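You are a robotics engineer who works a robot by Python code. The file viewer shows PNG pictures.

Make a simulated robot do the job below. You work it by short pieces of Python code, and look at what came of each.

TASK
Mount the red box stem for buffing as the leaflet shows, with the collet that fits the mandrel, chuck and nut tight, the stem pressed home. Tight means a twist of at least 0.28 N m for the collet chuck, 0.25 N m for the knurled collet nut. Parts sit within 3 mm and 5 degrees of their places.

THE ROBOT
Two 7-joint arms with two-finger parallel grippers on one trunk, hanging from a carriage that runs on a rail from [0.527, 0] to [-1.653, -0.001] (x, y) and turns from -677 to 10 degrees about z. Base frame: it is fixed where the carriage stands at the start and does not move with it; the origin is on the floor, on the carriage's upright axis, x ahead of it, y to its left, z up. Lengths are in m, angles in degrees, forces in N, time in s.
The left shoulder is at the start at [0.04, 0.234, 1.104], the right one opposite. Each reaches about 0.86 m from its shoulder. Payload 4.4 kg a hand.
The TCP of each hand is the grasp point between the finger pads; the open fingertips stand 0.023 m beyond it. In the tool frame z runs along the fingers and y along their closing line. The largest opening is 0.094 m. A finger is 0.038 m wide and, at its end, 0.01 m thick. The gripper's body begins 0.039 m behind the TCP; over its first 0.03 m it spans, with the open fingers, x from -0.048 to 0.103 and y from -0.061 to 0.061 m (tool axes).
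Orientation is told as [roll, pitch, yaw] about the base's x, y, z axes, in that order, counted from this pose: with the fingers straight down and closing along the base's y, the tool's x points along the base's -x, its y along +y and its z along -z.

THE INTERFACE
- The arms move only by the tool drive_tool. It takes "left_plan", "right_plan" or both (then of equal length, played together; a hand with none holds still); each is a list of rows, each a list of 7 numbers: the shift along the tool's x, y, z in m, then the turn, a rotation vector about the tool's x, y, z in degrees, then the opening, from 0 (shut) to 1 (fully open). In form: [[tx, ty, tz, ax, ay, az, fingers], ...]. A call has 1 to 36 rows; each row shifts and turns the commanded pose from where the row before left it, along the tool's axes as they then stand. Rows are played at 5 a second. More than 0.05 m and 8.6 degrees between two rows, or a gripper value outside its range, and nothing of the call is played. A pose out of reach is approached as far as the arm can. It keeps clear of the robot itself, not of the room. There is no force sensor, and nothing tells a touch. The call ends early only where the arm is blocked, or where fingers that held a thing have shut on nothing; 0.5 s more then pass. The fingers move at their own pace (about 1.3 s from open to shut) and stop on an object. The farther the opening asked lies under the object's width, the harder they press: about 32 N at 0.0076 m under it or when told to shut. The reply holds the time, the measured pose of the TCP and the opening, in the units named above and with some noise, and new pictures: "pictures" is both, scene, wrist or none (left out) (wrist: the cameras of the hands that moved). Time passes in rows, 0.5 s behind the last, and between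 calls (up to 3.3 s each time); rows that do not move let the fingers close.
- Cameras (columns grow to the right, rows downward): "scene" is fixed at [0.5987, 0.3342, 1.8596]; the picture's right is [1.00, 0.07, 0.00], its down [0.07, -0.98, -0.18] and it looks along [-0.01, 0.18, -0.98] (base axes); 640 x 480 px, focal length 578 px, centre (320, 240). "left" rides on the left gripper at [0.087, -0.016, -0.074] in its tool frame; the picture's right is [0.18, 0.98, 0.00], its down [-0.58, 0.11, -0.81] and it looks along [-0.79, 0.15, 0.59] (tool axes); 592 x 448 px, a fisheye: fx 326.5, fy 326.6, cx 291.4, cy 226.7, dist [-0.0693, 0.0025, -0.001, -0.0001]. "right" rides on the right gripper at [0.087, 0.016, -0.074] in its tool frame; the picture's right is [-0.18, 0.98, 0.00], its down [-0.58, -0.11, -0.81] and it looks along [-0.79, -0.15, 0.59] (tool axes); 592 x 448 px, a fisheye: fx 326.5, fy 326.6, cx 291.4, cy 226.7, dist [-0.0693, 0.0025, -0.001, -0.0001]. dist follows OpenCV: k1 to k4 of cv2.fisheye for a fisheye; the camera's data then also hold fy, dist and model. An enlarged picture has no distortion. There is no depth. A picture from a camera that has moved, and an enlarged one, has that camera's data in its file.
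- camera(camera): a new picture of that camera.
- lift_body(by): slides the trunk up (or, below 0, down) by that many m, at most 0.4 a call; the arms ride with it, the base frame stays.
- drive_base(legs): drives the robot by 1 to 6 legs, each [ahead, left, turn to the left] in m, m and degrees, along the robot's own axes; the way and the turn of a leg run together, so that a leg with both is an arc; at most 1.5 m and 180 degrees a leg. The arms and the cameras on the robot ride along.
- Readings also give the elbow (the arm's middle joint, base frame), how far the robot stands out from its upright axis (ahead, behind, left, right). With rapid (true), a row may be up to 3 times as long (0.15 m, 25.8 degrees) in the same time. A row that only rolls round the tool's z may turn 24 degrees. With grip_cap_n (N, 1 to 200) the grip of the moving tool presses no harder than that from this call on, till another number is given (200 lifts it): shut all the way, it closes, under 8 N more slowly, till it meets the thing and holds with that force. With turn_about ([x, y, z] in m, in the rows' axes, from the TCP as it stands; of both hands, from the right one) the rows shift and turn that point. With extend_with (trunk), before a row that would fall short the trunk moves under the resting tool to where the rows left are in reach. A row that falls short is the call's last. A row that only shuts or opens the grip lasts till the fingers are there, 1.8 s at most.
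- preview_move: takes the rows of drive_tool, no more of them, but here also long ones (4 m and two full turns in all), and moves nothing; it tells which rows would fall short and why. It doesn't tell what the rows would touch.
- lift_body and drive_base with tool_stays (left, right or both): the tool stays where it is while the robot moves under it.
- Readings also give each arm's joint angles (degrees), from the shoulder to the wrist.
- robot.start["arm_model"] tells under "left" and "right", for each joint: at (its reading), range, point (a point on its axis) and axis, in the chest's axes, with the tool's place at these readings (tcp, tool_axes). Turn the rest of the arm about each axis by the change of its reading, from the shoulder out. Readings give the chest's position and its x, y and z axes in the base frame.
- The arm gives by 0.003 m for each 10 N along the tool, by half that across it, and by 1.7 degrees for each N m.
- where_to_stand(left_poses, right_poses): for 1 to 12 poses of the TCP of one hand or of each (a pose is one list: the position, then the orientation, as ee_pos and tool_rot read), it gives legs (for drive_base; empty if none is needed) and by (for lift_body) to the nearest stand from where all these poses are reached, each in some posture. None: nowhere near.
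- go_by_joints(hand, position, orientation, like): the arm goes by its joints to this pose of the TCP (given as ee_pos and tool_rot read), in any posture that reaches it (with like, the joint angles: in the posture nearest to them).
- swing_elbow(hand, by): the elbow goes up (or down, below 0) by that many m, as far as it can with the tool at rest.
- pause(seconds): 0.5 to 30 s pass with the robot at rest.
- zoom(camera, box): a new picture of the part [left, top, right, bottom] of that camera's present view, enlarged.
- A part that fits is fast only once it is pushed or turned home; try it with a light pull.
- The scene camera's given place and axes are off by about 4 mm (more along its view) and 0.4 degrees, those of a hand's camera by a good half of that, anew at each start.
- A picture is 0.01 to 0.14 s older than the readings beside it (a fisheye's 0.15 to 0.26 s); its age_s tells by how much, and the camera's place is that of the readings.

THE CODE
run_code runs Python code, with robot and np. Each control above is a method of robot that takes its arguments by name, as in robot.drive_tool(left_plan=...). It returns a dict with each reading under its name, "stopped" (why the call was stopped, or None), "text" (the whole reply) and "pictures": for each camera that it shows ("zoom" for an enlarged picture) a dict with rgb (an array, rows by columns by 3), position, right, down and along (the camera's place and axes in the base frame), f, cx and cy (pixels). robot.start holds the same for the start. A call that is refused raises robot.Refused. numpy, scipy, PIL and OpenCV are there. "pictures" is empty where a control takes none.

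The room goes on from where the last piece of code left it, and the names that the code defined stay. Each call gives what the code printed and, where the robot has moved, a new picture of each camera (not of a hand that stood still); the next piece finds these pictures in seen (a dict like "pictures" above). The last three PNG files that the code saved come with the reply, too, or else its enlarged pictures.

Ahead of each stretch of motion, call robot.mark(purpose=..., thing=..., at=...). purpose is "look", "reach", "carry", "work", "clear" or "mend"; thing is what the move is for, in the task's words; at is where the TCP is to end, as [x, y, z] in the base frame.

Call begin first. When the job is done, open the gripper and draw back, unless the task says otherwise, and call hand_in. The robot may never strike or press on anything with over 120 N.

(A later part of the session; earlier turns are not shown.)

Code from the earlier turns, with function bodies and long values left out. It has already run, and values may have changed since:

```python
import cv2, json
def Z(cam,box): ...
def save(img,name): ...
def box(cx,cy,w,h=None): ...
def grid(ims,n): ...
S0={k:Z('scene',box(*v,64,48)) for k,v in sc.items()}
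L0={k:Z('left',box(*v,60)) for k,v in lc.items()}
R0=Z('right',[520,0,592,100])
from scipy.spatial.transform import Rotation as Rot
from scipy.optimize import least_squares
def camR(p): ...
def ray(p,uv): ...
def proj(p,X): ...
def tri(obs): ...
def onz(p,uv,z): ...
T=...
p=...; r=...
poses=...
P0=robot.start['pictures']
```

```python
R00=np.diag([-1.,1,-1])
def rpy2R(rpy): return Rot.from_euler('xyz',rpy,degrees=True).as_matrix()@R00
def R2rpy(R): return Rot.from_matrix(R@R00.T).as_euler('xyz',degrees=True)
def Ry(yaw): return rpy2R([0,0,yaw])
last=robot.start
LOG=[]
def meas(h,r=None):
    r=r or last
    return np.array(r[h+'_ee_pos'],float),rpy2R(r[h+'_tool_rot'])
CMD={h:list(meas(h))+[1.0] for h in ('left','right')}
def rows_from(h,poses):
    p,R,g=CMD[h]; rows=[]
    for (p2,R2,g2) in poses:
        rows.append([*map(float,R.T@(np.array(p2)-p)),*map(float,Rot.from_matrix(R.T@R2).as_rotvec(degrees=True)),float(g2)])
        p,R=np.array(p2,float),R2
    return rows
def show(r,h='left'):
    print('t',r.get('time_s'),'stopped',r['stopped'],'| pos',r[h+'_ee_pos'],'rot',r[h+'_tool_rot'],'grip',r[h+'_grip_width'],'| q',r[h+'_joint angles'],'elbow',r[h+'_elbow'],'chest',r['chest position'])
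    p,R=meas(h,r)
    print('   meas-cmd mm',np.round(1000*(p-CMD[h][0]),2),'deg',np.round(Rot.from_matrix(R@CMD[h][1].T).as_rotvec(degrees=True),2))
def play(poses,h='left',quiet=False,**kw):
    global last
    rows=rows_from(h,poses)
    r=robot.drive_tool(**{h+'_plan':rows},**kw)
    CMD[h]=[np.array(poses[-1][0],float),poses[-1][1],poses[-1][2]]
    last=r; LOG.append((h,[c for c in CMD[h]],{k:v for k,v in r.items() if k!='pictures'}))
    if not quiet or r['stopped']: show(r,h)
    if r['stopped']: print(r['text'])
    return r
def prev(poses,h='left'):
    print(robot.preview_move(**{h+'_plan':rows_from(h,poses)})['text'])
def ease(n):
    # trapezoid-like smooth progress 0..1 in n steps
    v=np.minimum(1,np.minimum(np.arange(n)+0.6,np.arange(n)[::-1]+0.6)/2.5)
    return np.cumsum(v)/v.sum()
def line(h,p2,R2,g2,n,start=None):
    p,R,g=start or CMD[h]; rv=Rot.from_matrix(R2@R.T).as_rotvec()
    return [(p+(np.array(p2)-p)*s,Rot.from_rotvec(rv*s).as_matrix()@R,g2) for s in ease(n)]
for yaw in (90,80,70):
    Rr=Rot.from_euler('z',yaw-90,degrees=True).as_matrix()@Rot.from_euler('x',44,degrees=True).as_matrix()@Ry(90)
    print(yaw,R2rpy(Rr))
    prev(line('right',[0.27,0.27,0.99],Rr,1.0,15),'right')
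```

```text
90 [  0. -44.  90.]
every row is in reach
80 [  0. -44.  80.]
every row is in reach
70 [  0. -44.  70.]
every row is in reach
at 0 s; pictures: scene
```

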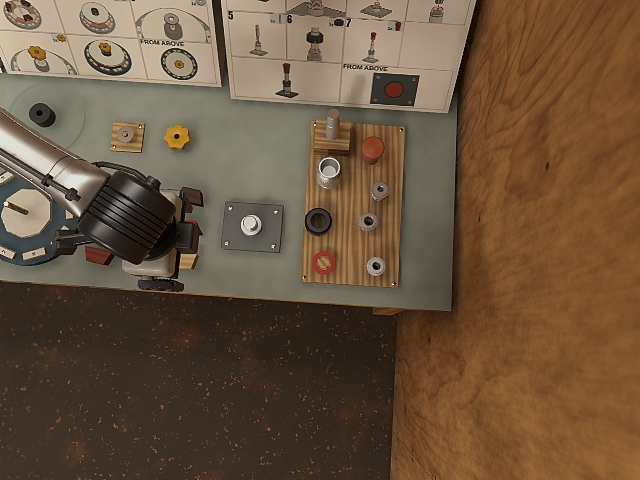

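```python
AM=robot.start['arm_model']
def fk(h,q,full=False):
    m=AM[h]; R=np.eye(3); t=np.zeros(3); pts=[]
    for i in range(7):
        a=np.array(m['axis'][i]);a=a/np.linalg.norm(a);p=np.array(m['point'][i])
        pts.append(R@p+t)
        Ri=Rot.from_rotvec(a*np.radians(q[i]-m['at'][i])).as_matrix()
        t=R@(p-Ri@p)+t; R=R@Ri
    out=(R@np.array(m['tcp'])+t,R@np.array(m['tool_axes']).T)
    return out+(pts,) if full else out
def ik(h,p,R,q0,chest):
    lo,hi=np.array(AM[h]['range']).T
    def f(q):
        a,b=fk(h,q)
        return np.r_[(a+chest-p)*1000,Rot.from_matrix(b@R.T).as_rotvec(degrees=True)*5,(q-q0)*0.005]
    s=least_squares(f,np.clip(q0,lo+.1,hi-.1),bounds=(lo,hi))
    return s.x,np.linalg.norm(s.fun[:6])
for d in (0.15,0.2,0.25):
    ch=np.array([d,0,1.1032]); q=np.array(AM['left']['at'])
    print('d',d)
    for P in poses:
        q,e=ik('left',np.array(P[:3]),Ry(0),q,ch)
        print(P[:3],np.round(q),round(e,2),fk('left',q,True)[2][3]+ch)
```

```text
d 0.15
[0.595, 0.47, 0.833] [-52. 117.  19. 104. 100. -52.  27.] 0.0 [0.3506 0.5625 1.1916]
[0.458, 0.533, 0.84] [-58.  76.  47. 118.  78. -83.  18.] 0.0 [0.1418 0.6029 1.0477]
[0.595, 0.637, 0.85] [-66. 102.  44.  80.  99. -69.  -2.] 0.0 [0.2903 0.596  1.1233]
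[0.6, 0.7, 0.95] [-57. 103.  48.  66. 101. -83. -14.] 0.0 [0.2924 0.5937 1.1436]
[0.68, 0.68, 0.85] [-66. 133.   0.  53. 159. -54. -32.] 13.14 [0.4343 0.5101 1.1778]
[0.69, 0.467, 0.85] [-56. 147.   1.  85. 150. -38.  -3.] 0.0 [0.469  0.438  1.2513]
[0.458, 0.533, 1.05] [  1. 147. -36. 118. 143. -49. -14.] 0.0 [0.2085 0.4536 1.4079]
d 0.2
[0.595, 0.47, 0.833] [-43. 108.  13. 113.  91. -56.  32.] 0.0 [0.348  0.5873 1.1744]
[0.458, 0.533, 0.84] [-60.  66.  52. 125.  74. -88.  15.] 0.0 [0.1359 0.586  1.0209]
[0.595, 0.637, 0.85] [-65.  92.  49.  89.  91. -74.   0.] 0.0 [0.2814 0.6079 1.1   ]
[0.6, 0.7, 0.95] [-57.  93.  56.  77.  92. -90. -11.] 0.0 [0.2864 0.6072 1.1128]
[0.68, 0.68, 0.85] [-66. 114.  30.  62. 119. -63. -16.] 0.0 [0.4025 0.5705 1.146 ]
[0.69, 0.467, 0.85] [-57. 121.  27.  96. 105. -55.  23.] 0.0 [0.4284 0.5475 1.1909]
[0.458, 0.533, 1.05] [ 18. 140. -41. 124. 128. -57.  -4.] 0.0 [0.1759 0.4896 1.3716]
d 0.25
[0.595, 0.47, 0.833] [-18.  98.  -7. 121.  83. -65.  34.] 0.0 [0.3336 0.6062 1.1367]
[0.458, 0.533, 0.84] [  0. 124. -56. 130.  89. -28.  22.] 0.0 [0.3062 0.5599 1.2904]
[0.595, 0.637, 0.85] [ -1. 105. -31.  97. 103. -57.  -1.] 0.0 [0.3184 0.6006 1.1826]
[0.6, 0.7, 0.95] [  5. 109. -29.  85. 112. -70. -15.] 0.0 [0.3082 0.5931 1.2137]
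[0.68, 0.68, 0.85] [-47. 115.   2.  73. 127. -53. -18.] 0.0 [0.4279 0.5729 1.1906]
[0.69, 0.467, 0.85] [-44. 136.  -4. 106. 123. -33.  16.] 0.0 [0.4989 0.4947 1.2759]
[0.458, 0.533, 1.05] [ 22. 147. -50. 129. 130. -54. -11.] 0.0 [0.1936 0.4582 1.3893]
at 0 s; pictures: none, as the robot has not moved
```

```python
print(proj(P0['right'],[[0.5942,0.4701,0.8178],[0.6888,0.4672,0.83]]))
R0w=Z('right',box(*proj(P0['right'],[0.585,0.462,0.8178])[0],30)); R0c=Z('right',box(*proj(P0['right'],[0.70,0.46,0.83])[0],36))
Rr=rpy2R([0,-44,90])
robot.mark(purpose='look',thing='spindle and parts seen from the side, right hand clear of the wall',at=[0.25,0.265,0.99])
r=play(line('right',[0.25,0.265,0.99],Rr,1.0,15),'right')
print(r['text'])
```

```text
[[557.642   27.428 ]
 [552.8454  80.9973]]
t 3.5 stopped None | pos [0.2487, 0.2659, 0.9887] rot [-0.2, -44.3, 90.3] grip 0.094 | q [83.7, -10.5, -85.9, 113.3, -119.7, 60.7, -141.5] elbow [0.4015, -0.1364, 1.0688] chest [-0.0003, -0.0002, 1.1027]
   meas-cmd mm [-1.3  0.9 -1.3] deg [ 0.3  -0.14  0.16]
time_s: 3.5
left_ee_pos: [0.396, 0.4373, 1.127]
left_tool_rot: [0.0, 0.0, 0.1]
left_grip_width: 0.0939
left_joint angles: [-8.6, 116.1, 20.8, 110.9, 117.9, -90.5, 27.9]
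left_elbow: [0.0937, 0.5649, 1.2737]
right_ee_pos: [0.2487, 0.2659, 0.9887]
right_tool_rot: [-0.2, -44.3, 90.3]
right_grip_width: 0.094
right_joint angles: [83.7, -10.5, -85.9, 113.3, -119.7, 60.7, -141.5]
right_elbow: [0.4015, -0.1364, 1.0688]
right joints allow a turn about the tool's z of: [160.0, -90.0]
trunk travel left (down, up): [-0.481, 0.289]
robot x, y, heading: [0.0002, 0.0009, 0.2]
stands out: [0.475, 0.094, 0.648, 0.301]
chest position: [-0.0003, -0.0002, 1.1027]
chest axes: [[1.0, 0.0, 0.0], [0.0, 1.0, -0.0001], [0.0, 0.0001, 1.0]]
at 4 s; pictures: scene, right, 045_zoom.png, 046_zoom.png
```

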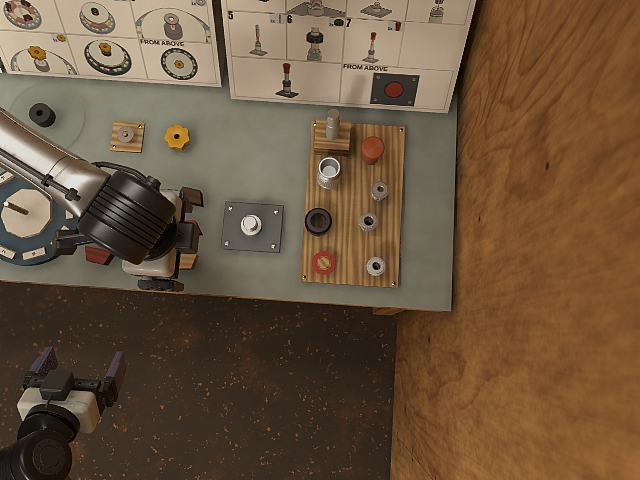

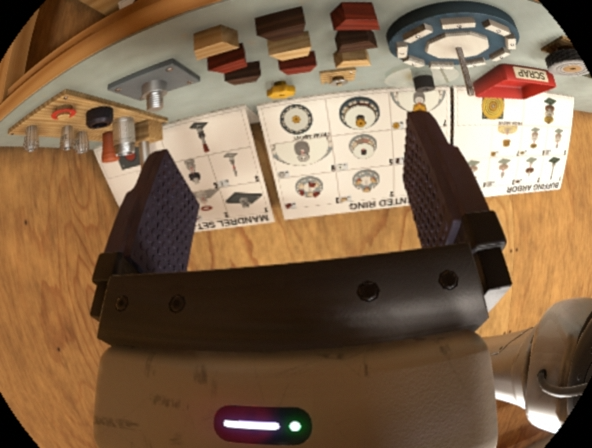

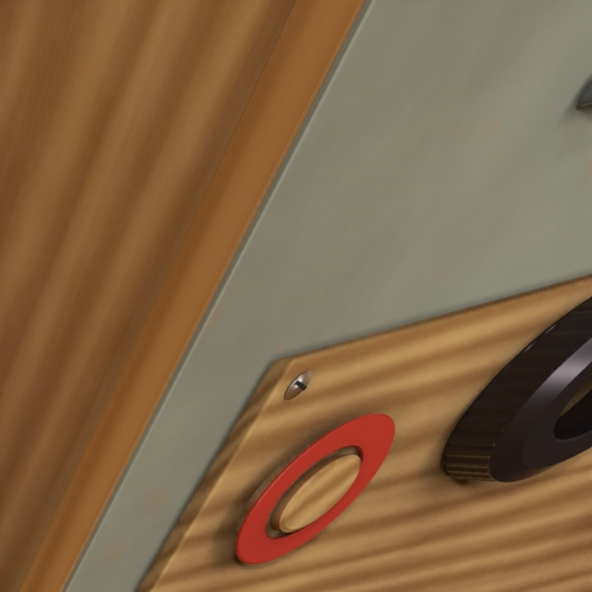

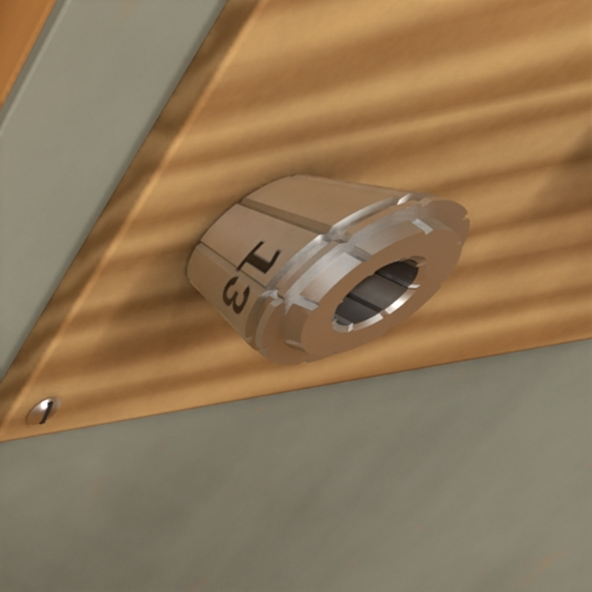

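```python
def look(cam,X,w):
    p=robot.camera(camera=cam)['pictures'][cam]
    u,v=proj(p,X)[0]
    H,W=p['rgb'].shape[:2]
    hh=w*0.75 if cam=='scene' else w
    u=np.clip(u,w/2,W-w/2); v=np.clip(v,hh/2,H-hh/2)
    z=Z(cam,box(u,v,w,hh)); z['cam']=cam; z['t']=last['time_s']
    if cam!='scene': z['tcp']=meas(cam)
    z['ltcp']=meas('left')
    return z
def upright(p,X,size=0.1,N=600,up=(0,0,1)):
    # re-render picture p as a virtual upright pinhole camera aimed at X
    o=np.array(p['position']); a=np.array(X)-o; D=np.linalg.norm(a); a/=D
    rt=np.cross(a,up); rt/=np.linalg.norm(rt); dn=np.cross(a,rt)
    f=N*D/size
    uu,vv=np.meshgrid(np.arange(N)+.5,np.arange(N)+.5)
    d=((uu-N/2)/f)[...,None]*rt+((vv-N/2)/f)[...,None]*dn+a
    uv=proj(p,o+d.reshape(-1,3)).reshape(N,N,2).astype(np.float32)-0.5
    q=dict(p); q.pop('model',None)
    q.update(rgb=cv2.remap(np.asarray(p['rgb']),uv[...,0],uv[...,1],cv2.INTER_CUBIC),right=rt,down=dn,along=a,f=f,cx=N/2,cy=N/2)
    return q
R1=dict(plate=look('right',[0.458,0.533,0.815],100),spindle=look('right',[0.458,0.533,0.825],50),washer=look('right',[0.585,0.465,0.815],50),mand=look('right',[0.62,0.68,0.86],80))
save(grid([upright(R1['plate'],[0.458,0.533,0.815],.15)['rgb'],upright(R1['spindle'],[0.458,0.533,0.825],.07)['rgb'],upright(R1['washer'],[0.59,0.47,0.815],.08)['rgb'],upright(R1['mand'],[0.62,0.68,0.86],.16)['rgb']],2),'a.png')
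robot.mark(purpose='reach',thing='red washer',at=[0.626,0.437,1.127])
r=robot.drive_base(legs=[[0.23,0,0]]); last=r
print(r['text'])
```

```text
time_s: 5.5
left_ee_pos: [0.6225, 0.4376, 1.1269]
left_tool_rot: [0.0, 0.0, 0.0]
left_grip_width: 0.0939
left_joint angles: [-8.6, 116.1, 20.8, 110.9, 117.9, -90.5, 27.9]
left_elbow: [0.3231, 0.5633, 1.2752]
right_ee_pos: [0.4761, 0.2652, 0.9899]
right_tool_rot: [0.1, -44.1, 89.9]
right_grip_width: 0.094
right_joint angles: [83.8, -10.6, -85.8, 113.1, -119.5, 60.8, -141.5]
right_elbow: [0.6253, -0.133, 1.0676]
trunk travel left (down, up): [-0.48, 0.29]
robot x, y, heading: [0.2267, -0.0031, -0.2]
stands out: [0.475, 0.094, 0.648, 0.301]
chest position: [0.2279, -0.0001, 1.1037]
chest axes: [[1.0, -0.001, 0.0003], [0.001, 1.0, 0.0], [-0.0003, 0.0, 1.0]]
at 5 s; pictures: scene, right, left, a.png
```

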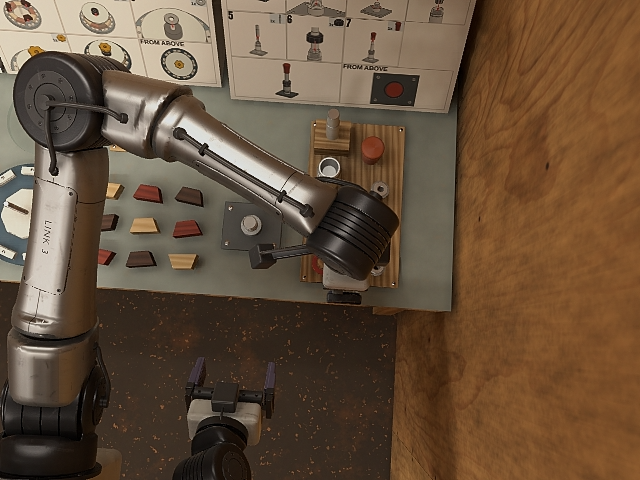

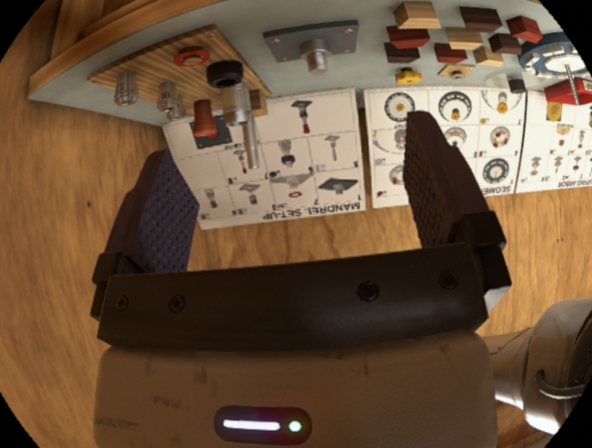

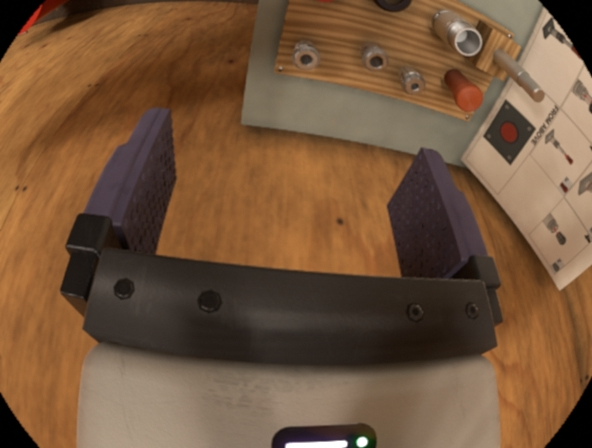

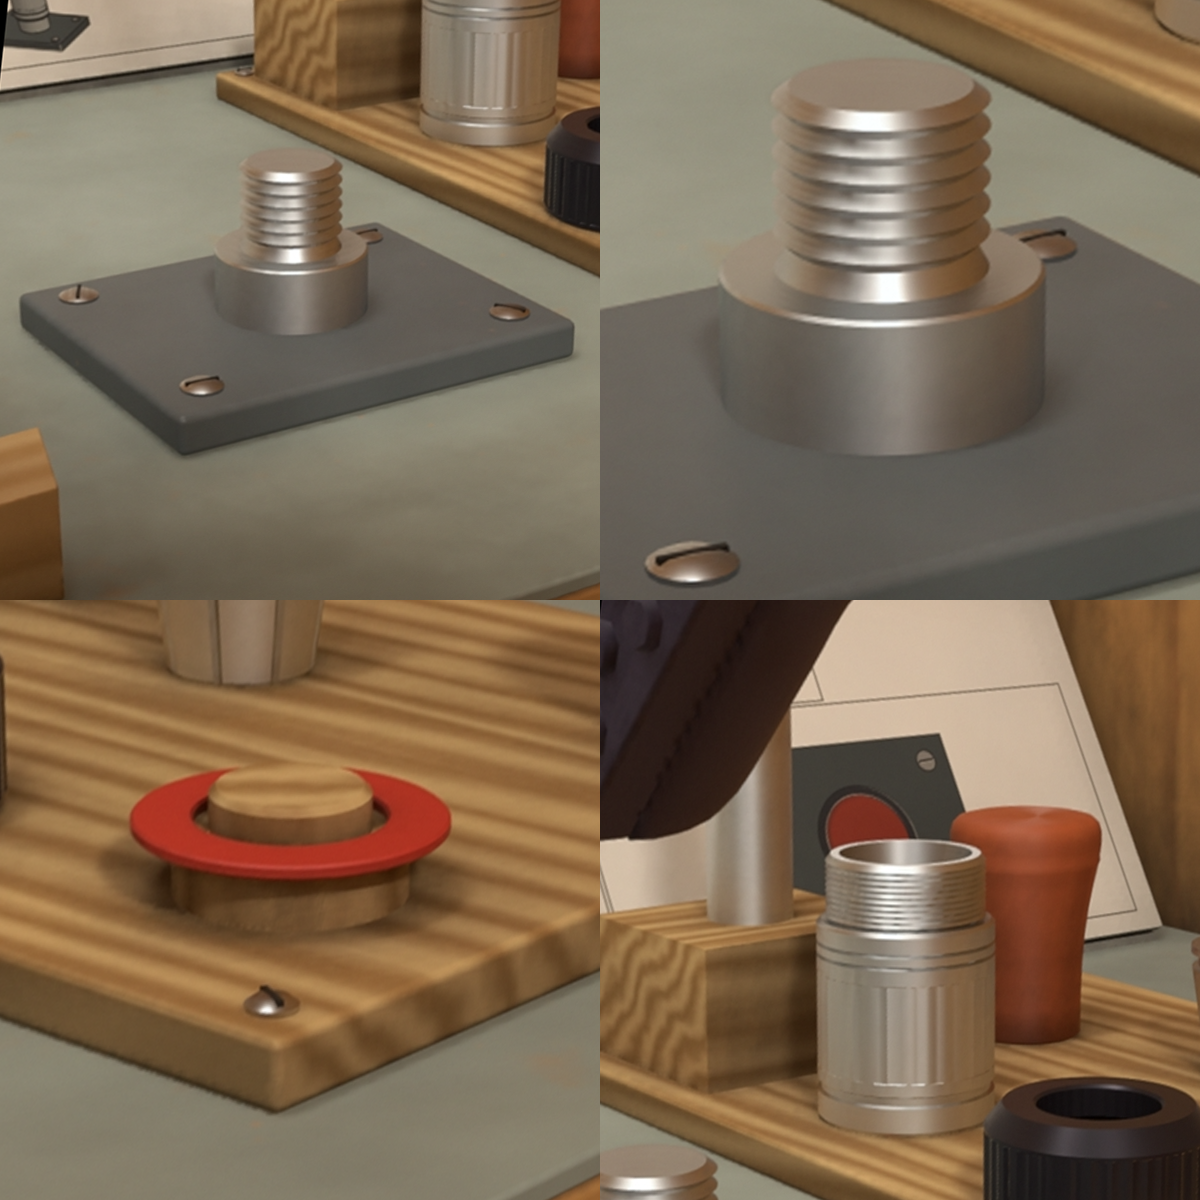

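```python
for h in CMD: CMD[h][0]=CMD[h][0]+np.array([0.2275,0,0])
G=dict(plate=([0.458,0.533,0.815],110,.15),spindle=([0.458,0.533,0.825],50,.06),washer=([0.59,0.467,0.812],70,.08),nut=([0.58,0.547,0.82],56,.07),chuck=([0.594,0.637,0.84],64,.09),mandrel=([0.597,0.71,0.88],96,.16),stem=([0.68,0.685,0.84],50,.08),c3=([0.70,0.46,0.825],70,.09),c2=([0.68,0.57,0.828],56,.08))
R2={k:look('right',v[0],v[1]) for k,v in G.items()}
U2={k:upright(R2[k],v[0],v[2]) for k,v in G.items()}
save(grid([U2[k]['rgb'] for k in ['plate','spindle','washer','nut']],2),'a.png')
save(grid([U2[k]['rgb'] for k in ['chuck','mandrel','stem','c3']],2),'b.png')
lf=Z('right',[185,130,285,230])
save(grid([U2['c2']['rgb'],cv2.resize(np.rot90(lf['rgb'],2),(600,600))],2),'c.png')
```

```text
at 5 s; pictures: a.png, b.png, c.png
```

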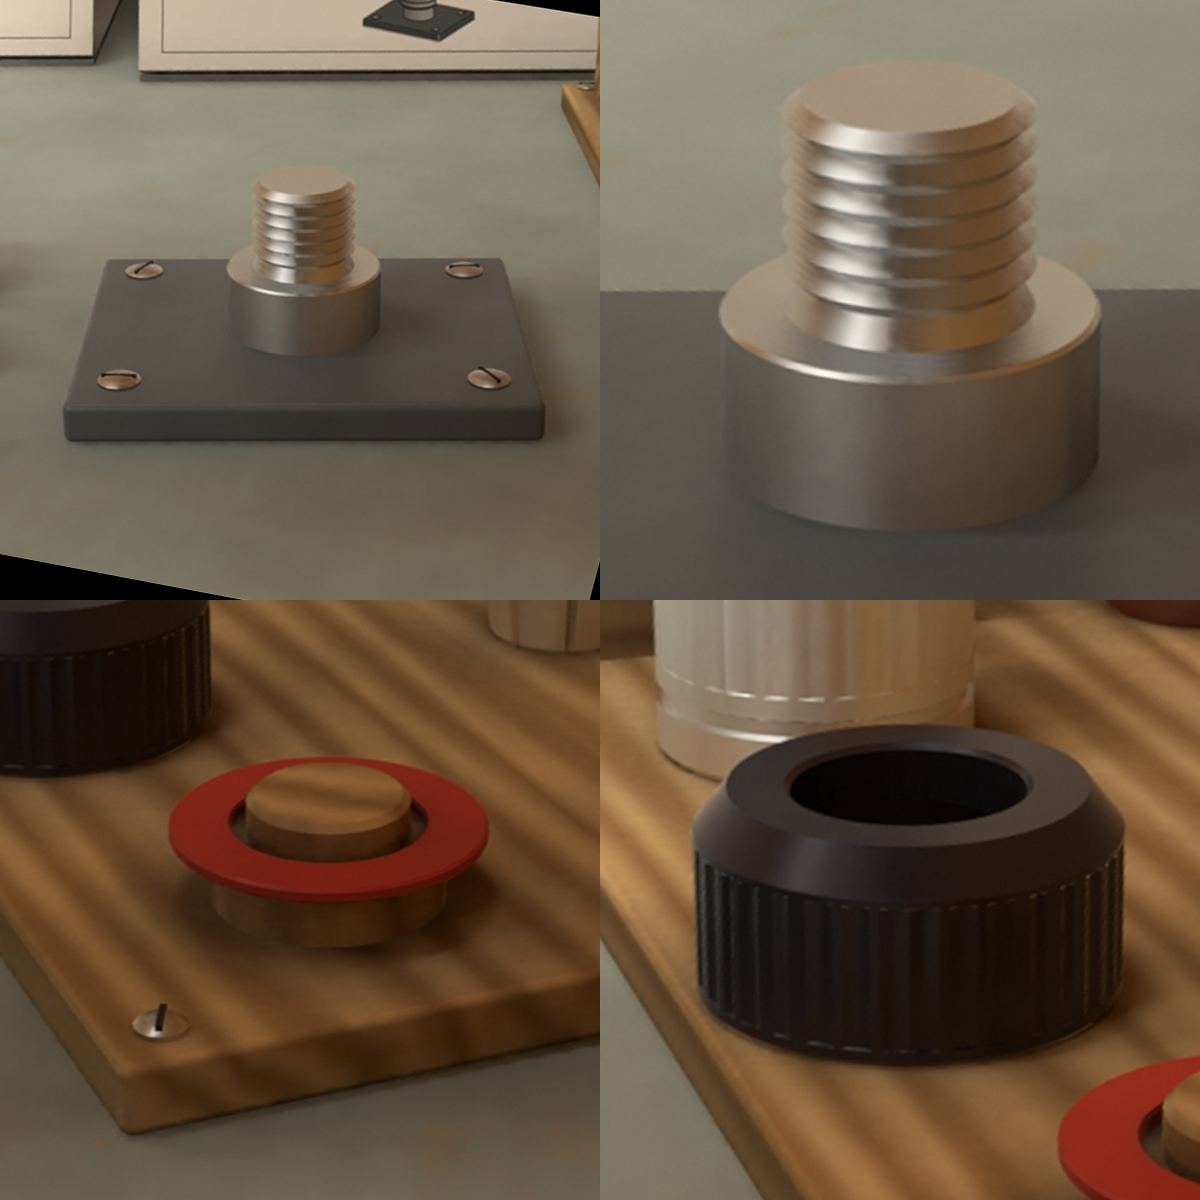

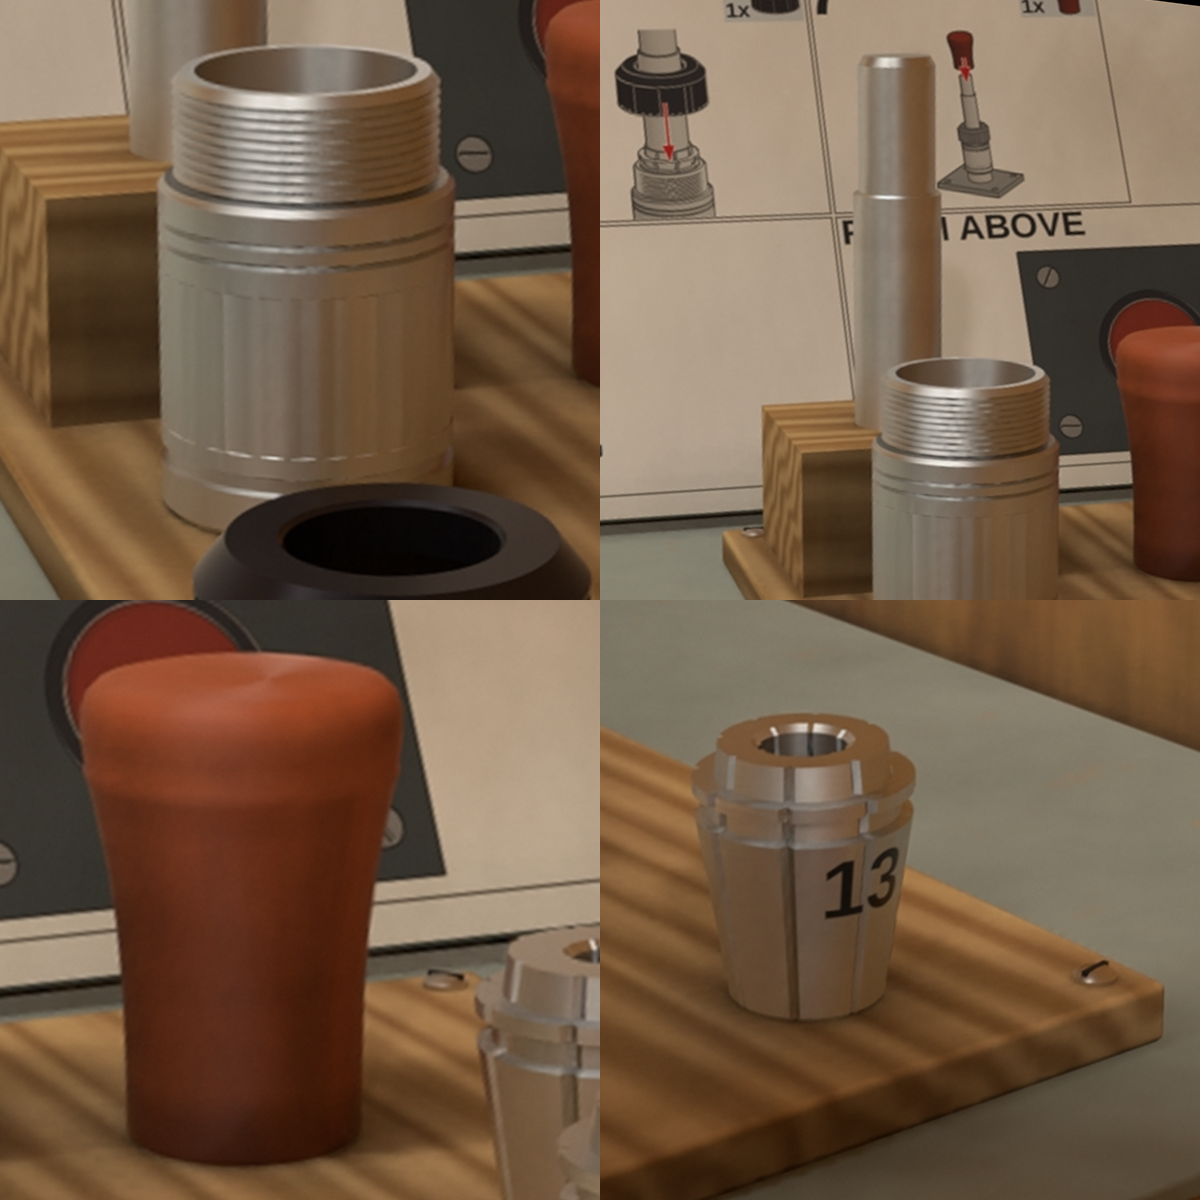

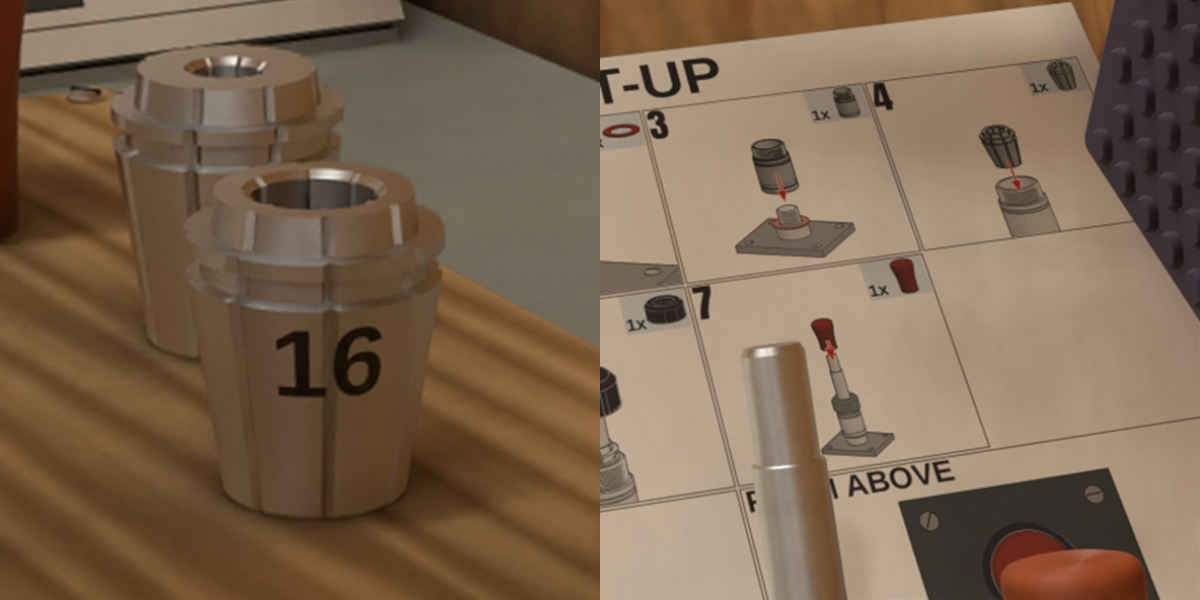

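```python
a=Z('scene',box(257.5,35,32,24)); b=Z('scene',box(280,19,16,12)); c=Z('right',box(211,196,22)); d=Z('right',box(333,147,26))
save(grid([cv2.resize(x,(640,480)) if x.shape[0]==480 else cv2.resize(np.rot90(x,2),(640,640))[80:560] for x in (a['rgb'],b['rgb'],c['rgb'],d['rgb'])],2),'a.png')
L1={k:look('left',X,w) for k,(X,w) in dict(c3=([0.70,0.46,0.83],60),c2=([0.671,0.548,0.84],50),c1=([0.689,0.61,0.84],50),chuck=([0.594,0.637,0.86],56),stem=([0.69,0.70,0.84],60),mandrel=([0.597,0.71,0.91],70)).items()}
save(grid([v['rgb'] for v in L1.values()],3),'b.png')
```

```text
at 5 s; pictures: a.png, b.png
```

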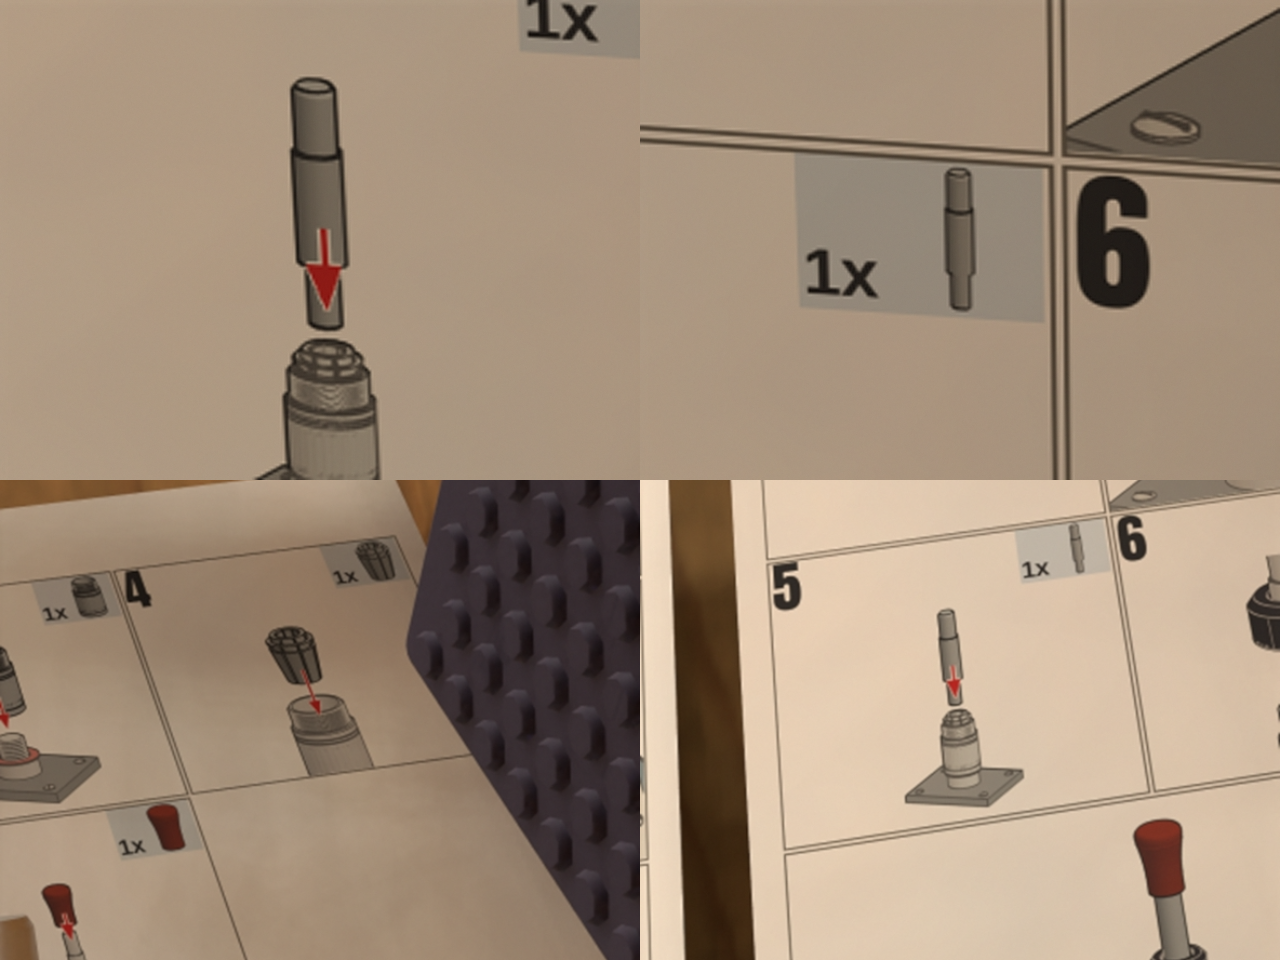

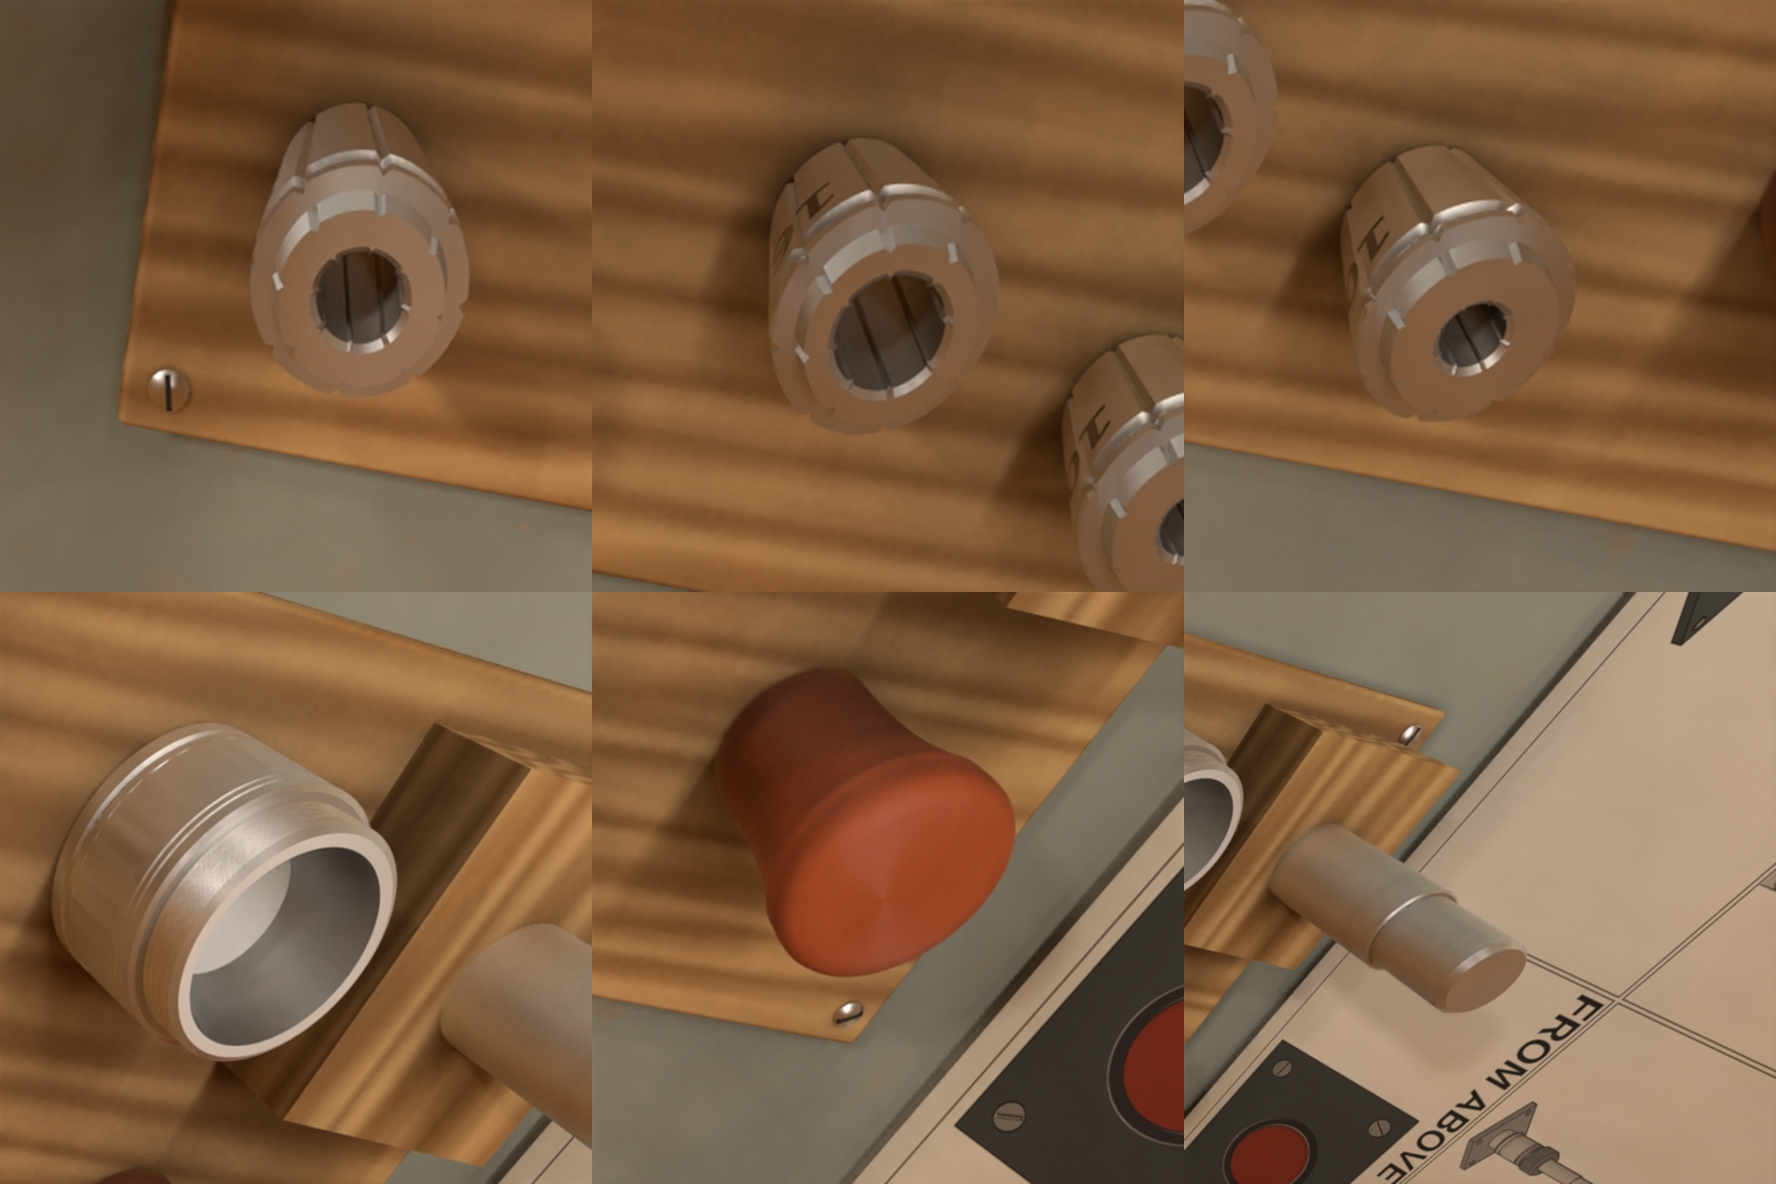

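```python
U1=dict(plate=upright(R1['plate'],[0.458,0.533,0.815],.15),spindle=upright(R1['spindle'],[0.458,0.533,0.825],.07),washer=upright(R1['washer'],[0.59,0.47,0.815],.08),mand=upright(R1['mand'],[0.62,0.68,0.86],.16))
def tag(ps,st,cam):
    for p in ps: p['st']=st;p['cam']=cam
tag(S0.values(),'S','scene');tag(L0.values(),'L0','left');tag(L1.values(),'L1','left');tag([R0,R0w,R0c],'R0','right');tag(list(U1.values())+list(R1.values()),'R1','right');tag(list(U2.values())+list(R2.values()),'R2','right')
PT={k:[o for o in v if o[0] is not R0] for k,v in T.items()}
def add(k,p,uv): PT.setdefault(k,[]).append((p,uv))
for k,p,uv in [('scrA',U2['plate'],(144,266)),('scrB',U2['plate'],(464,266)),('scrC',U2['plate'],(119,375)),('scrD',U2['plate'],(489,374)),('sp_top',U2['spindle'],(310,96)),('peg',U2['washer'],(328,197)),('washer',U2['washer'],(329,222)),('bscr1',U2['washer'],(161,416)),('nut',U2['nut'],(309,184)),('chuck',U2['chuck'],(306,69)),('mand',U2['mandrel'],(296,56)),('c3',U2['c3'],(204,140)),('bscr2',U2['c3'],(495,367)),('c2',U2['c2'],(314,187)),('c1',U2['c2'],(226,66)),('bscr3',U2['stem'],(445,373)),
 ('scrA',U1['plate'],(78,289)),('scrC',U1['plate'],(202,380)),('scrD',U1['plate'],(509,307)),('sp_top',U1['spindle'],(281,85)),('peg',U1['washer'],(290,190)),('washer',U1['washer'],(291,216)),('bscr1',U1['washer'],(272,394)),('chuck',U1['mand'],(305,253)),
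 ('mand',S0['mandrel'],(327,97)),('bscr3',S0['stem'],(602,28)),('bscr3',L1['stem'],(257,423)),('bscr2',L1['c3'],(169,393)),('c3',L1['c3'],(360,300)),('c2',L1['c2'],(298,335)),('c1',L1['c1'],(290,338)),('chuck',L1['chuck'],(286,354)),('mand',L1['mandrel'],(302,389)),
 ('bscr1',R0w,(299,386)),('bscr2',R0c,(46,412)),('peg',R0w,(320,493)),('c3',R0c,(377,294))]: add(k,p,uv)
PAR={'mount_left':np.zeros(6),'mount_right':np.zeros(6),'mount_scene':np.zeros(6)}
SIG={'mount_left':np.r_[[.002]*3,[np.radians(.2)]*3],'mount_right':np.r_[[.002]*3,[np.radians(.2)]*3],'mount_scene':np.r_[.004,.004,.008,[np.radians(.4)]*3]}
def addst(st,sp=.0007,sr=.12):
    PAR.setdefault('st_'+st,np.zeros(6));SIG['st_'+st]=np.r_[[sp]*3,[np.radians(sr)]*3]
for st in ('L0','L1','R0','R1','R2'): addst(st)
def cor(p,P=None):
    P=P or PAR
    R=p.get('_R')
    if R is None or p.get('_Rk') is not p['along']: R=p['_R']=camR(p); p['_Rk']=p['along']
    Rc=p.get('Rcam',R)
    m=P['mount_'+p['cam']]; s=P.get('st_'+p.get('st',''),np.zeros(6))
    pos=np.array(p['position'])+Rc@m[:3]+s[:3]
    R=Rot.from_rotvec(Rc@m[3:]+s[3:]).as_matrix()@R
    return pos,R
def C(p):
    pos,R=cor(p); q=dict(p); q.update(position=pos,right=R[:,0],down=R[:,1],along=R[:,2]); return q
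for k in U1: U1[k]['Rcam']=camR(R1[k])
for k in U2: U2[k]['Rcam']=camR(R2[k])
def pj(p,pr,X):
    q=(np.atleast_2d(X)-pr[0])@pr[1]
    return np.c_[p['cx']+p['f']*q[:,0]/q[:,2],p['cy']+p['f']*q[:,1]/q[:,2]]
for k,o in PT.items(): PAR['pt_'+k]=tri(o)[0]
def solve(resfun,free,**kw):
    idx={};n=0
    for k in free: idx[k]=slice(n,n+len(PAR[k]));n+=len(PAR[k])
    def unpack(x):
        P=dict(PAR)
        for k in free: P[k]=x[idx[k]]/1000
        return P
    def f(x):
        P=unpack(x)
        return np.concatenate([resfun(P)]+[P[k]/SIG[k] for k in free if k in SIG])
    s=least_squares(f,np.concatenate([PAR[k] for k in free])*1000,**kw)
    PAR.update(unpack(s.x))
    cov=np.linalg.pinv(s.jac.T@s.jac)
    return {k:np.sqrt(np.diag(cov))[idx[k]] for k in free},s
def res_pts(P):
    out=[];cc={}
    for k,o in PT.items():
        for p,uv in o:
            if id(p) not in cc: cc[id(p)]=cor(p,P)
            out.append((pj(p,cc[id(p)],P['pt_'+k])[0]-uv)/1.3)
    z=lambda k:P['pt_'+k][2]
    out.append(np.array([z('scrA')-z('scrB'),z('scrA')-z('scrC'),z('scrA')-z('scrD'),z('bscr1')-z('bscr2'),z('bscr1')-z('bscr3'),z('c1')-z('c2'),z('c1')-z('c3')])/0.0001)
    return np.concatenate(out)
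sd,s=solve(res_pts,list(PAR))
print(np.sqrt(np.mean(s.fun**2)),np.abs(s.fun).max())
for k in PAR: print(k,np.round(PAR[k]*1000,1),np.round(sd[k],1))
```

```text
0.5572987994124028 1.8902171339494944
mount_left [ 0.2 -0.6  2.9 -0.8  1.5 -0. ] [1.3 1.4 1.1 2.  2.3 2. ]
mount_right [ 1.   0.8 -2.1  3.  -2.6  3.9] [0.9 1.4 0.9 1.5 2.1 1.6]
mount_scene [ 0.9  2.8 -5.8 -4.3 -2.8 -2.3] [2.4 2.9 2.8 2.9 2.2 2.1]
st_L0 [-0.2 -0.1  0.6  0.7 -0.5 -0.1] [0.6 0.6 0.6 1.6 1.6 1.5]
st_L1 [ 0.4  0.2 -0.8 -0.4  0.3  0.6] [0.6 0.6 0.6 1.6 1.7 1.6]
st_R0 [-0.1  0.   0.2  0.4 -0.7  0.4] [0.7 0.7 0.7 1.9 1.8 1.8]
st_R1 [ 0.4 -0.3 -0.4 -3.3  2.7 -2.7] [0.6 0.6 0.6 1.6 1.5 1.5]
st_R2 [-0.5  0.3  0.4  1.7 -1.   1.5] [0.6 0.6 0.6 1.4 1.4 1.5]
pt_sp_top [456.8 531.5 847.1] [1.1 1.5 1.5]
pt_scrA [413.5 564.5 811. ] [1.2 1.6 1.5]
pt_scrB [499.9 564.6 811. ] [1.2 1.6 1.6]
pt_scrC [413.7 498.1 811. ] [1.1 1.4 1.5]
pt_scrD [500.  498.3 811. ] [1.1 1.5 1.5]
pt_washer [594.4 471.2 819.9] [1.2 1.5 1.6]
pt_peg [594.3 471.1 823.7] [1.2 1.4 1.6]
pt_bscr1 [560.3 444.  811.1] [1.1 1.4 1.6]
pt_bscr2 [725.1 444.3 811.1] [1.4 1.5 1.6]
pt_nut [579.3 546.3 834. ] [1.2 1.6 1.5]
pt_chuck [592.5 635.  875.3] [1.3 1.8 1.5]
pt_c1 [687.8 609.1 849.5] [1.5 1.8 1.5]
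pt_c2 [669.8 548.7 849.6] [1.4 1.6 1.5]
pt_c3 [687.9 468.3 849.5] [1.3 1.5 1.5]
pt_mand [594.2 707.9 944.8] [1.4 2.  1.4]
pt_bscr3 [724.5 739.1 811.1] [1.7 2.3 1.6]
at 5 s; pictures: none, as the robot has not moved
```

```python
W=0.094
robot.mark(purpose='reach',thing='red washer',at=[0.5944,0.4712,0.837])
r=play(line('left',[0.5944,0.4712,0.862],Ry(0),0.056/W,10))
print(r['text'])
def station(name,cam,items):
    addst(name) if cam=='left' else None
    out={}
    for k,(X,w) in items.items():
        out[k]=look(cam,X,w); out[k]['st']=name
    return out
def side(X,size,N=600,w=None):
    D=np.linalg.norm(np.array(X)-R2['plate']['position'])
    z=look('right',X,w or max(40,size/D*326*1.2)); z['st']='R2'
    u=upright(z,X,size,N); u['Rcam']=camR(z); return u
L2=station('L2','left',dict(washer=([0.5944,0.4712,0.82],130),scr=([0.5603,0.444,0.811],60),c3=([0.6879,0.4683,0.84],80),nut=([0.5793,0.5463,0.834],130)))
s=side([0.5944,0.4712,0.85],0.16,900)
print(s['position'],R2['plate']['position'])
save(s['rgb'],'a.png'); save(grid([v['rgb'] for v in L2.values()],2),'b.png')
```

```text
t 7.9 stopped None | pos [0.5955, 0.4726, 0.8622] rot [0.0, 0.0, 0.0] grip 0.0561 | q [-24.3, 98.7, 4.6, 118.8, 87.4, -68.7, 31.6] elbow [0.3181, 0.6046, 1.1425] chest [0.2283, -0.0001, 1.1037]
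   meas-cmd mm [1.1 1.4 0.2] deg [0. 0. 0.]
time_s: 7.9
left_ee_pos: [0.5955, 0.4726, 0.8622]
left_tool_rot: [0.0, 0.0, 0.0]
left_grip_width: 0.0561
left_joint angles: [-24.3, 98.7, 4.6, 118.8, 87.4, -68.7, 31.6]
left_elbow: [0.3181, 0.6046, 1.1425]
right_ee_pos: [0.4764, 0.2653, 0.9898]
right_tool_rot: [0.1, -44.1, 89.9]
right_grip_width: 0.094
right_joint angles: [83.8, -10.6, -85.8, 113.1, -119.5, 60.8, -141.5]
right_elbow: [0.6253, -0.133, 1.0676]
left joints allow a turn about the tool's z of: [200.0, -140.0]
trunk travel left (down, up): [-0.48, 0.29]
robot x, y, heading: [0.2275, -0.0003, -0.1]
stands out: [0.475, 0.094, 0.679, 0.301]
chest position: [0.2283, -0.0001, 1.1037]
chest axes: [[1.0, -0.0009, 0.0], [0.0009, 1.0, 0.0], [0.0, 0.0, 1.0]]
[0.4596 0.151  0.9812] [0.4592 0.151  0.9812]
at 8 s; pictures: scene, left, a.png, b.png
```

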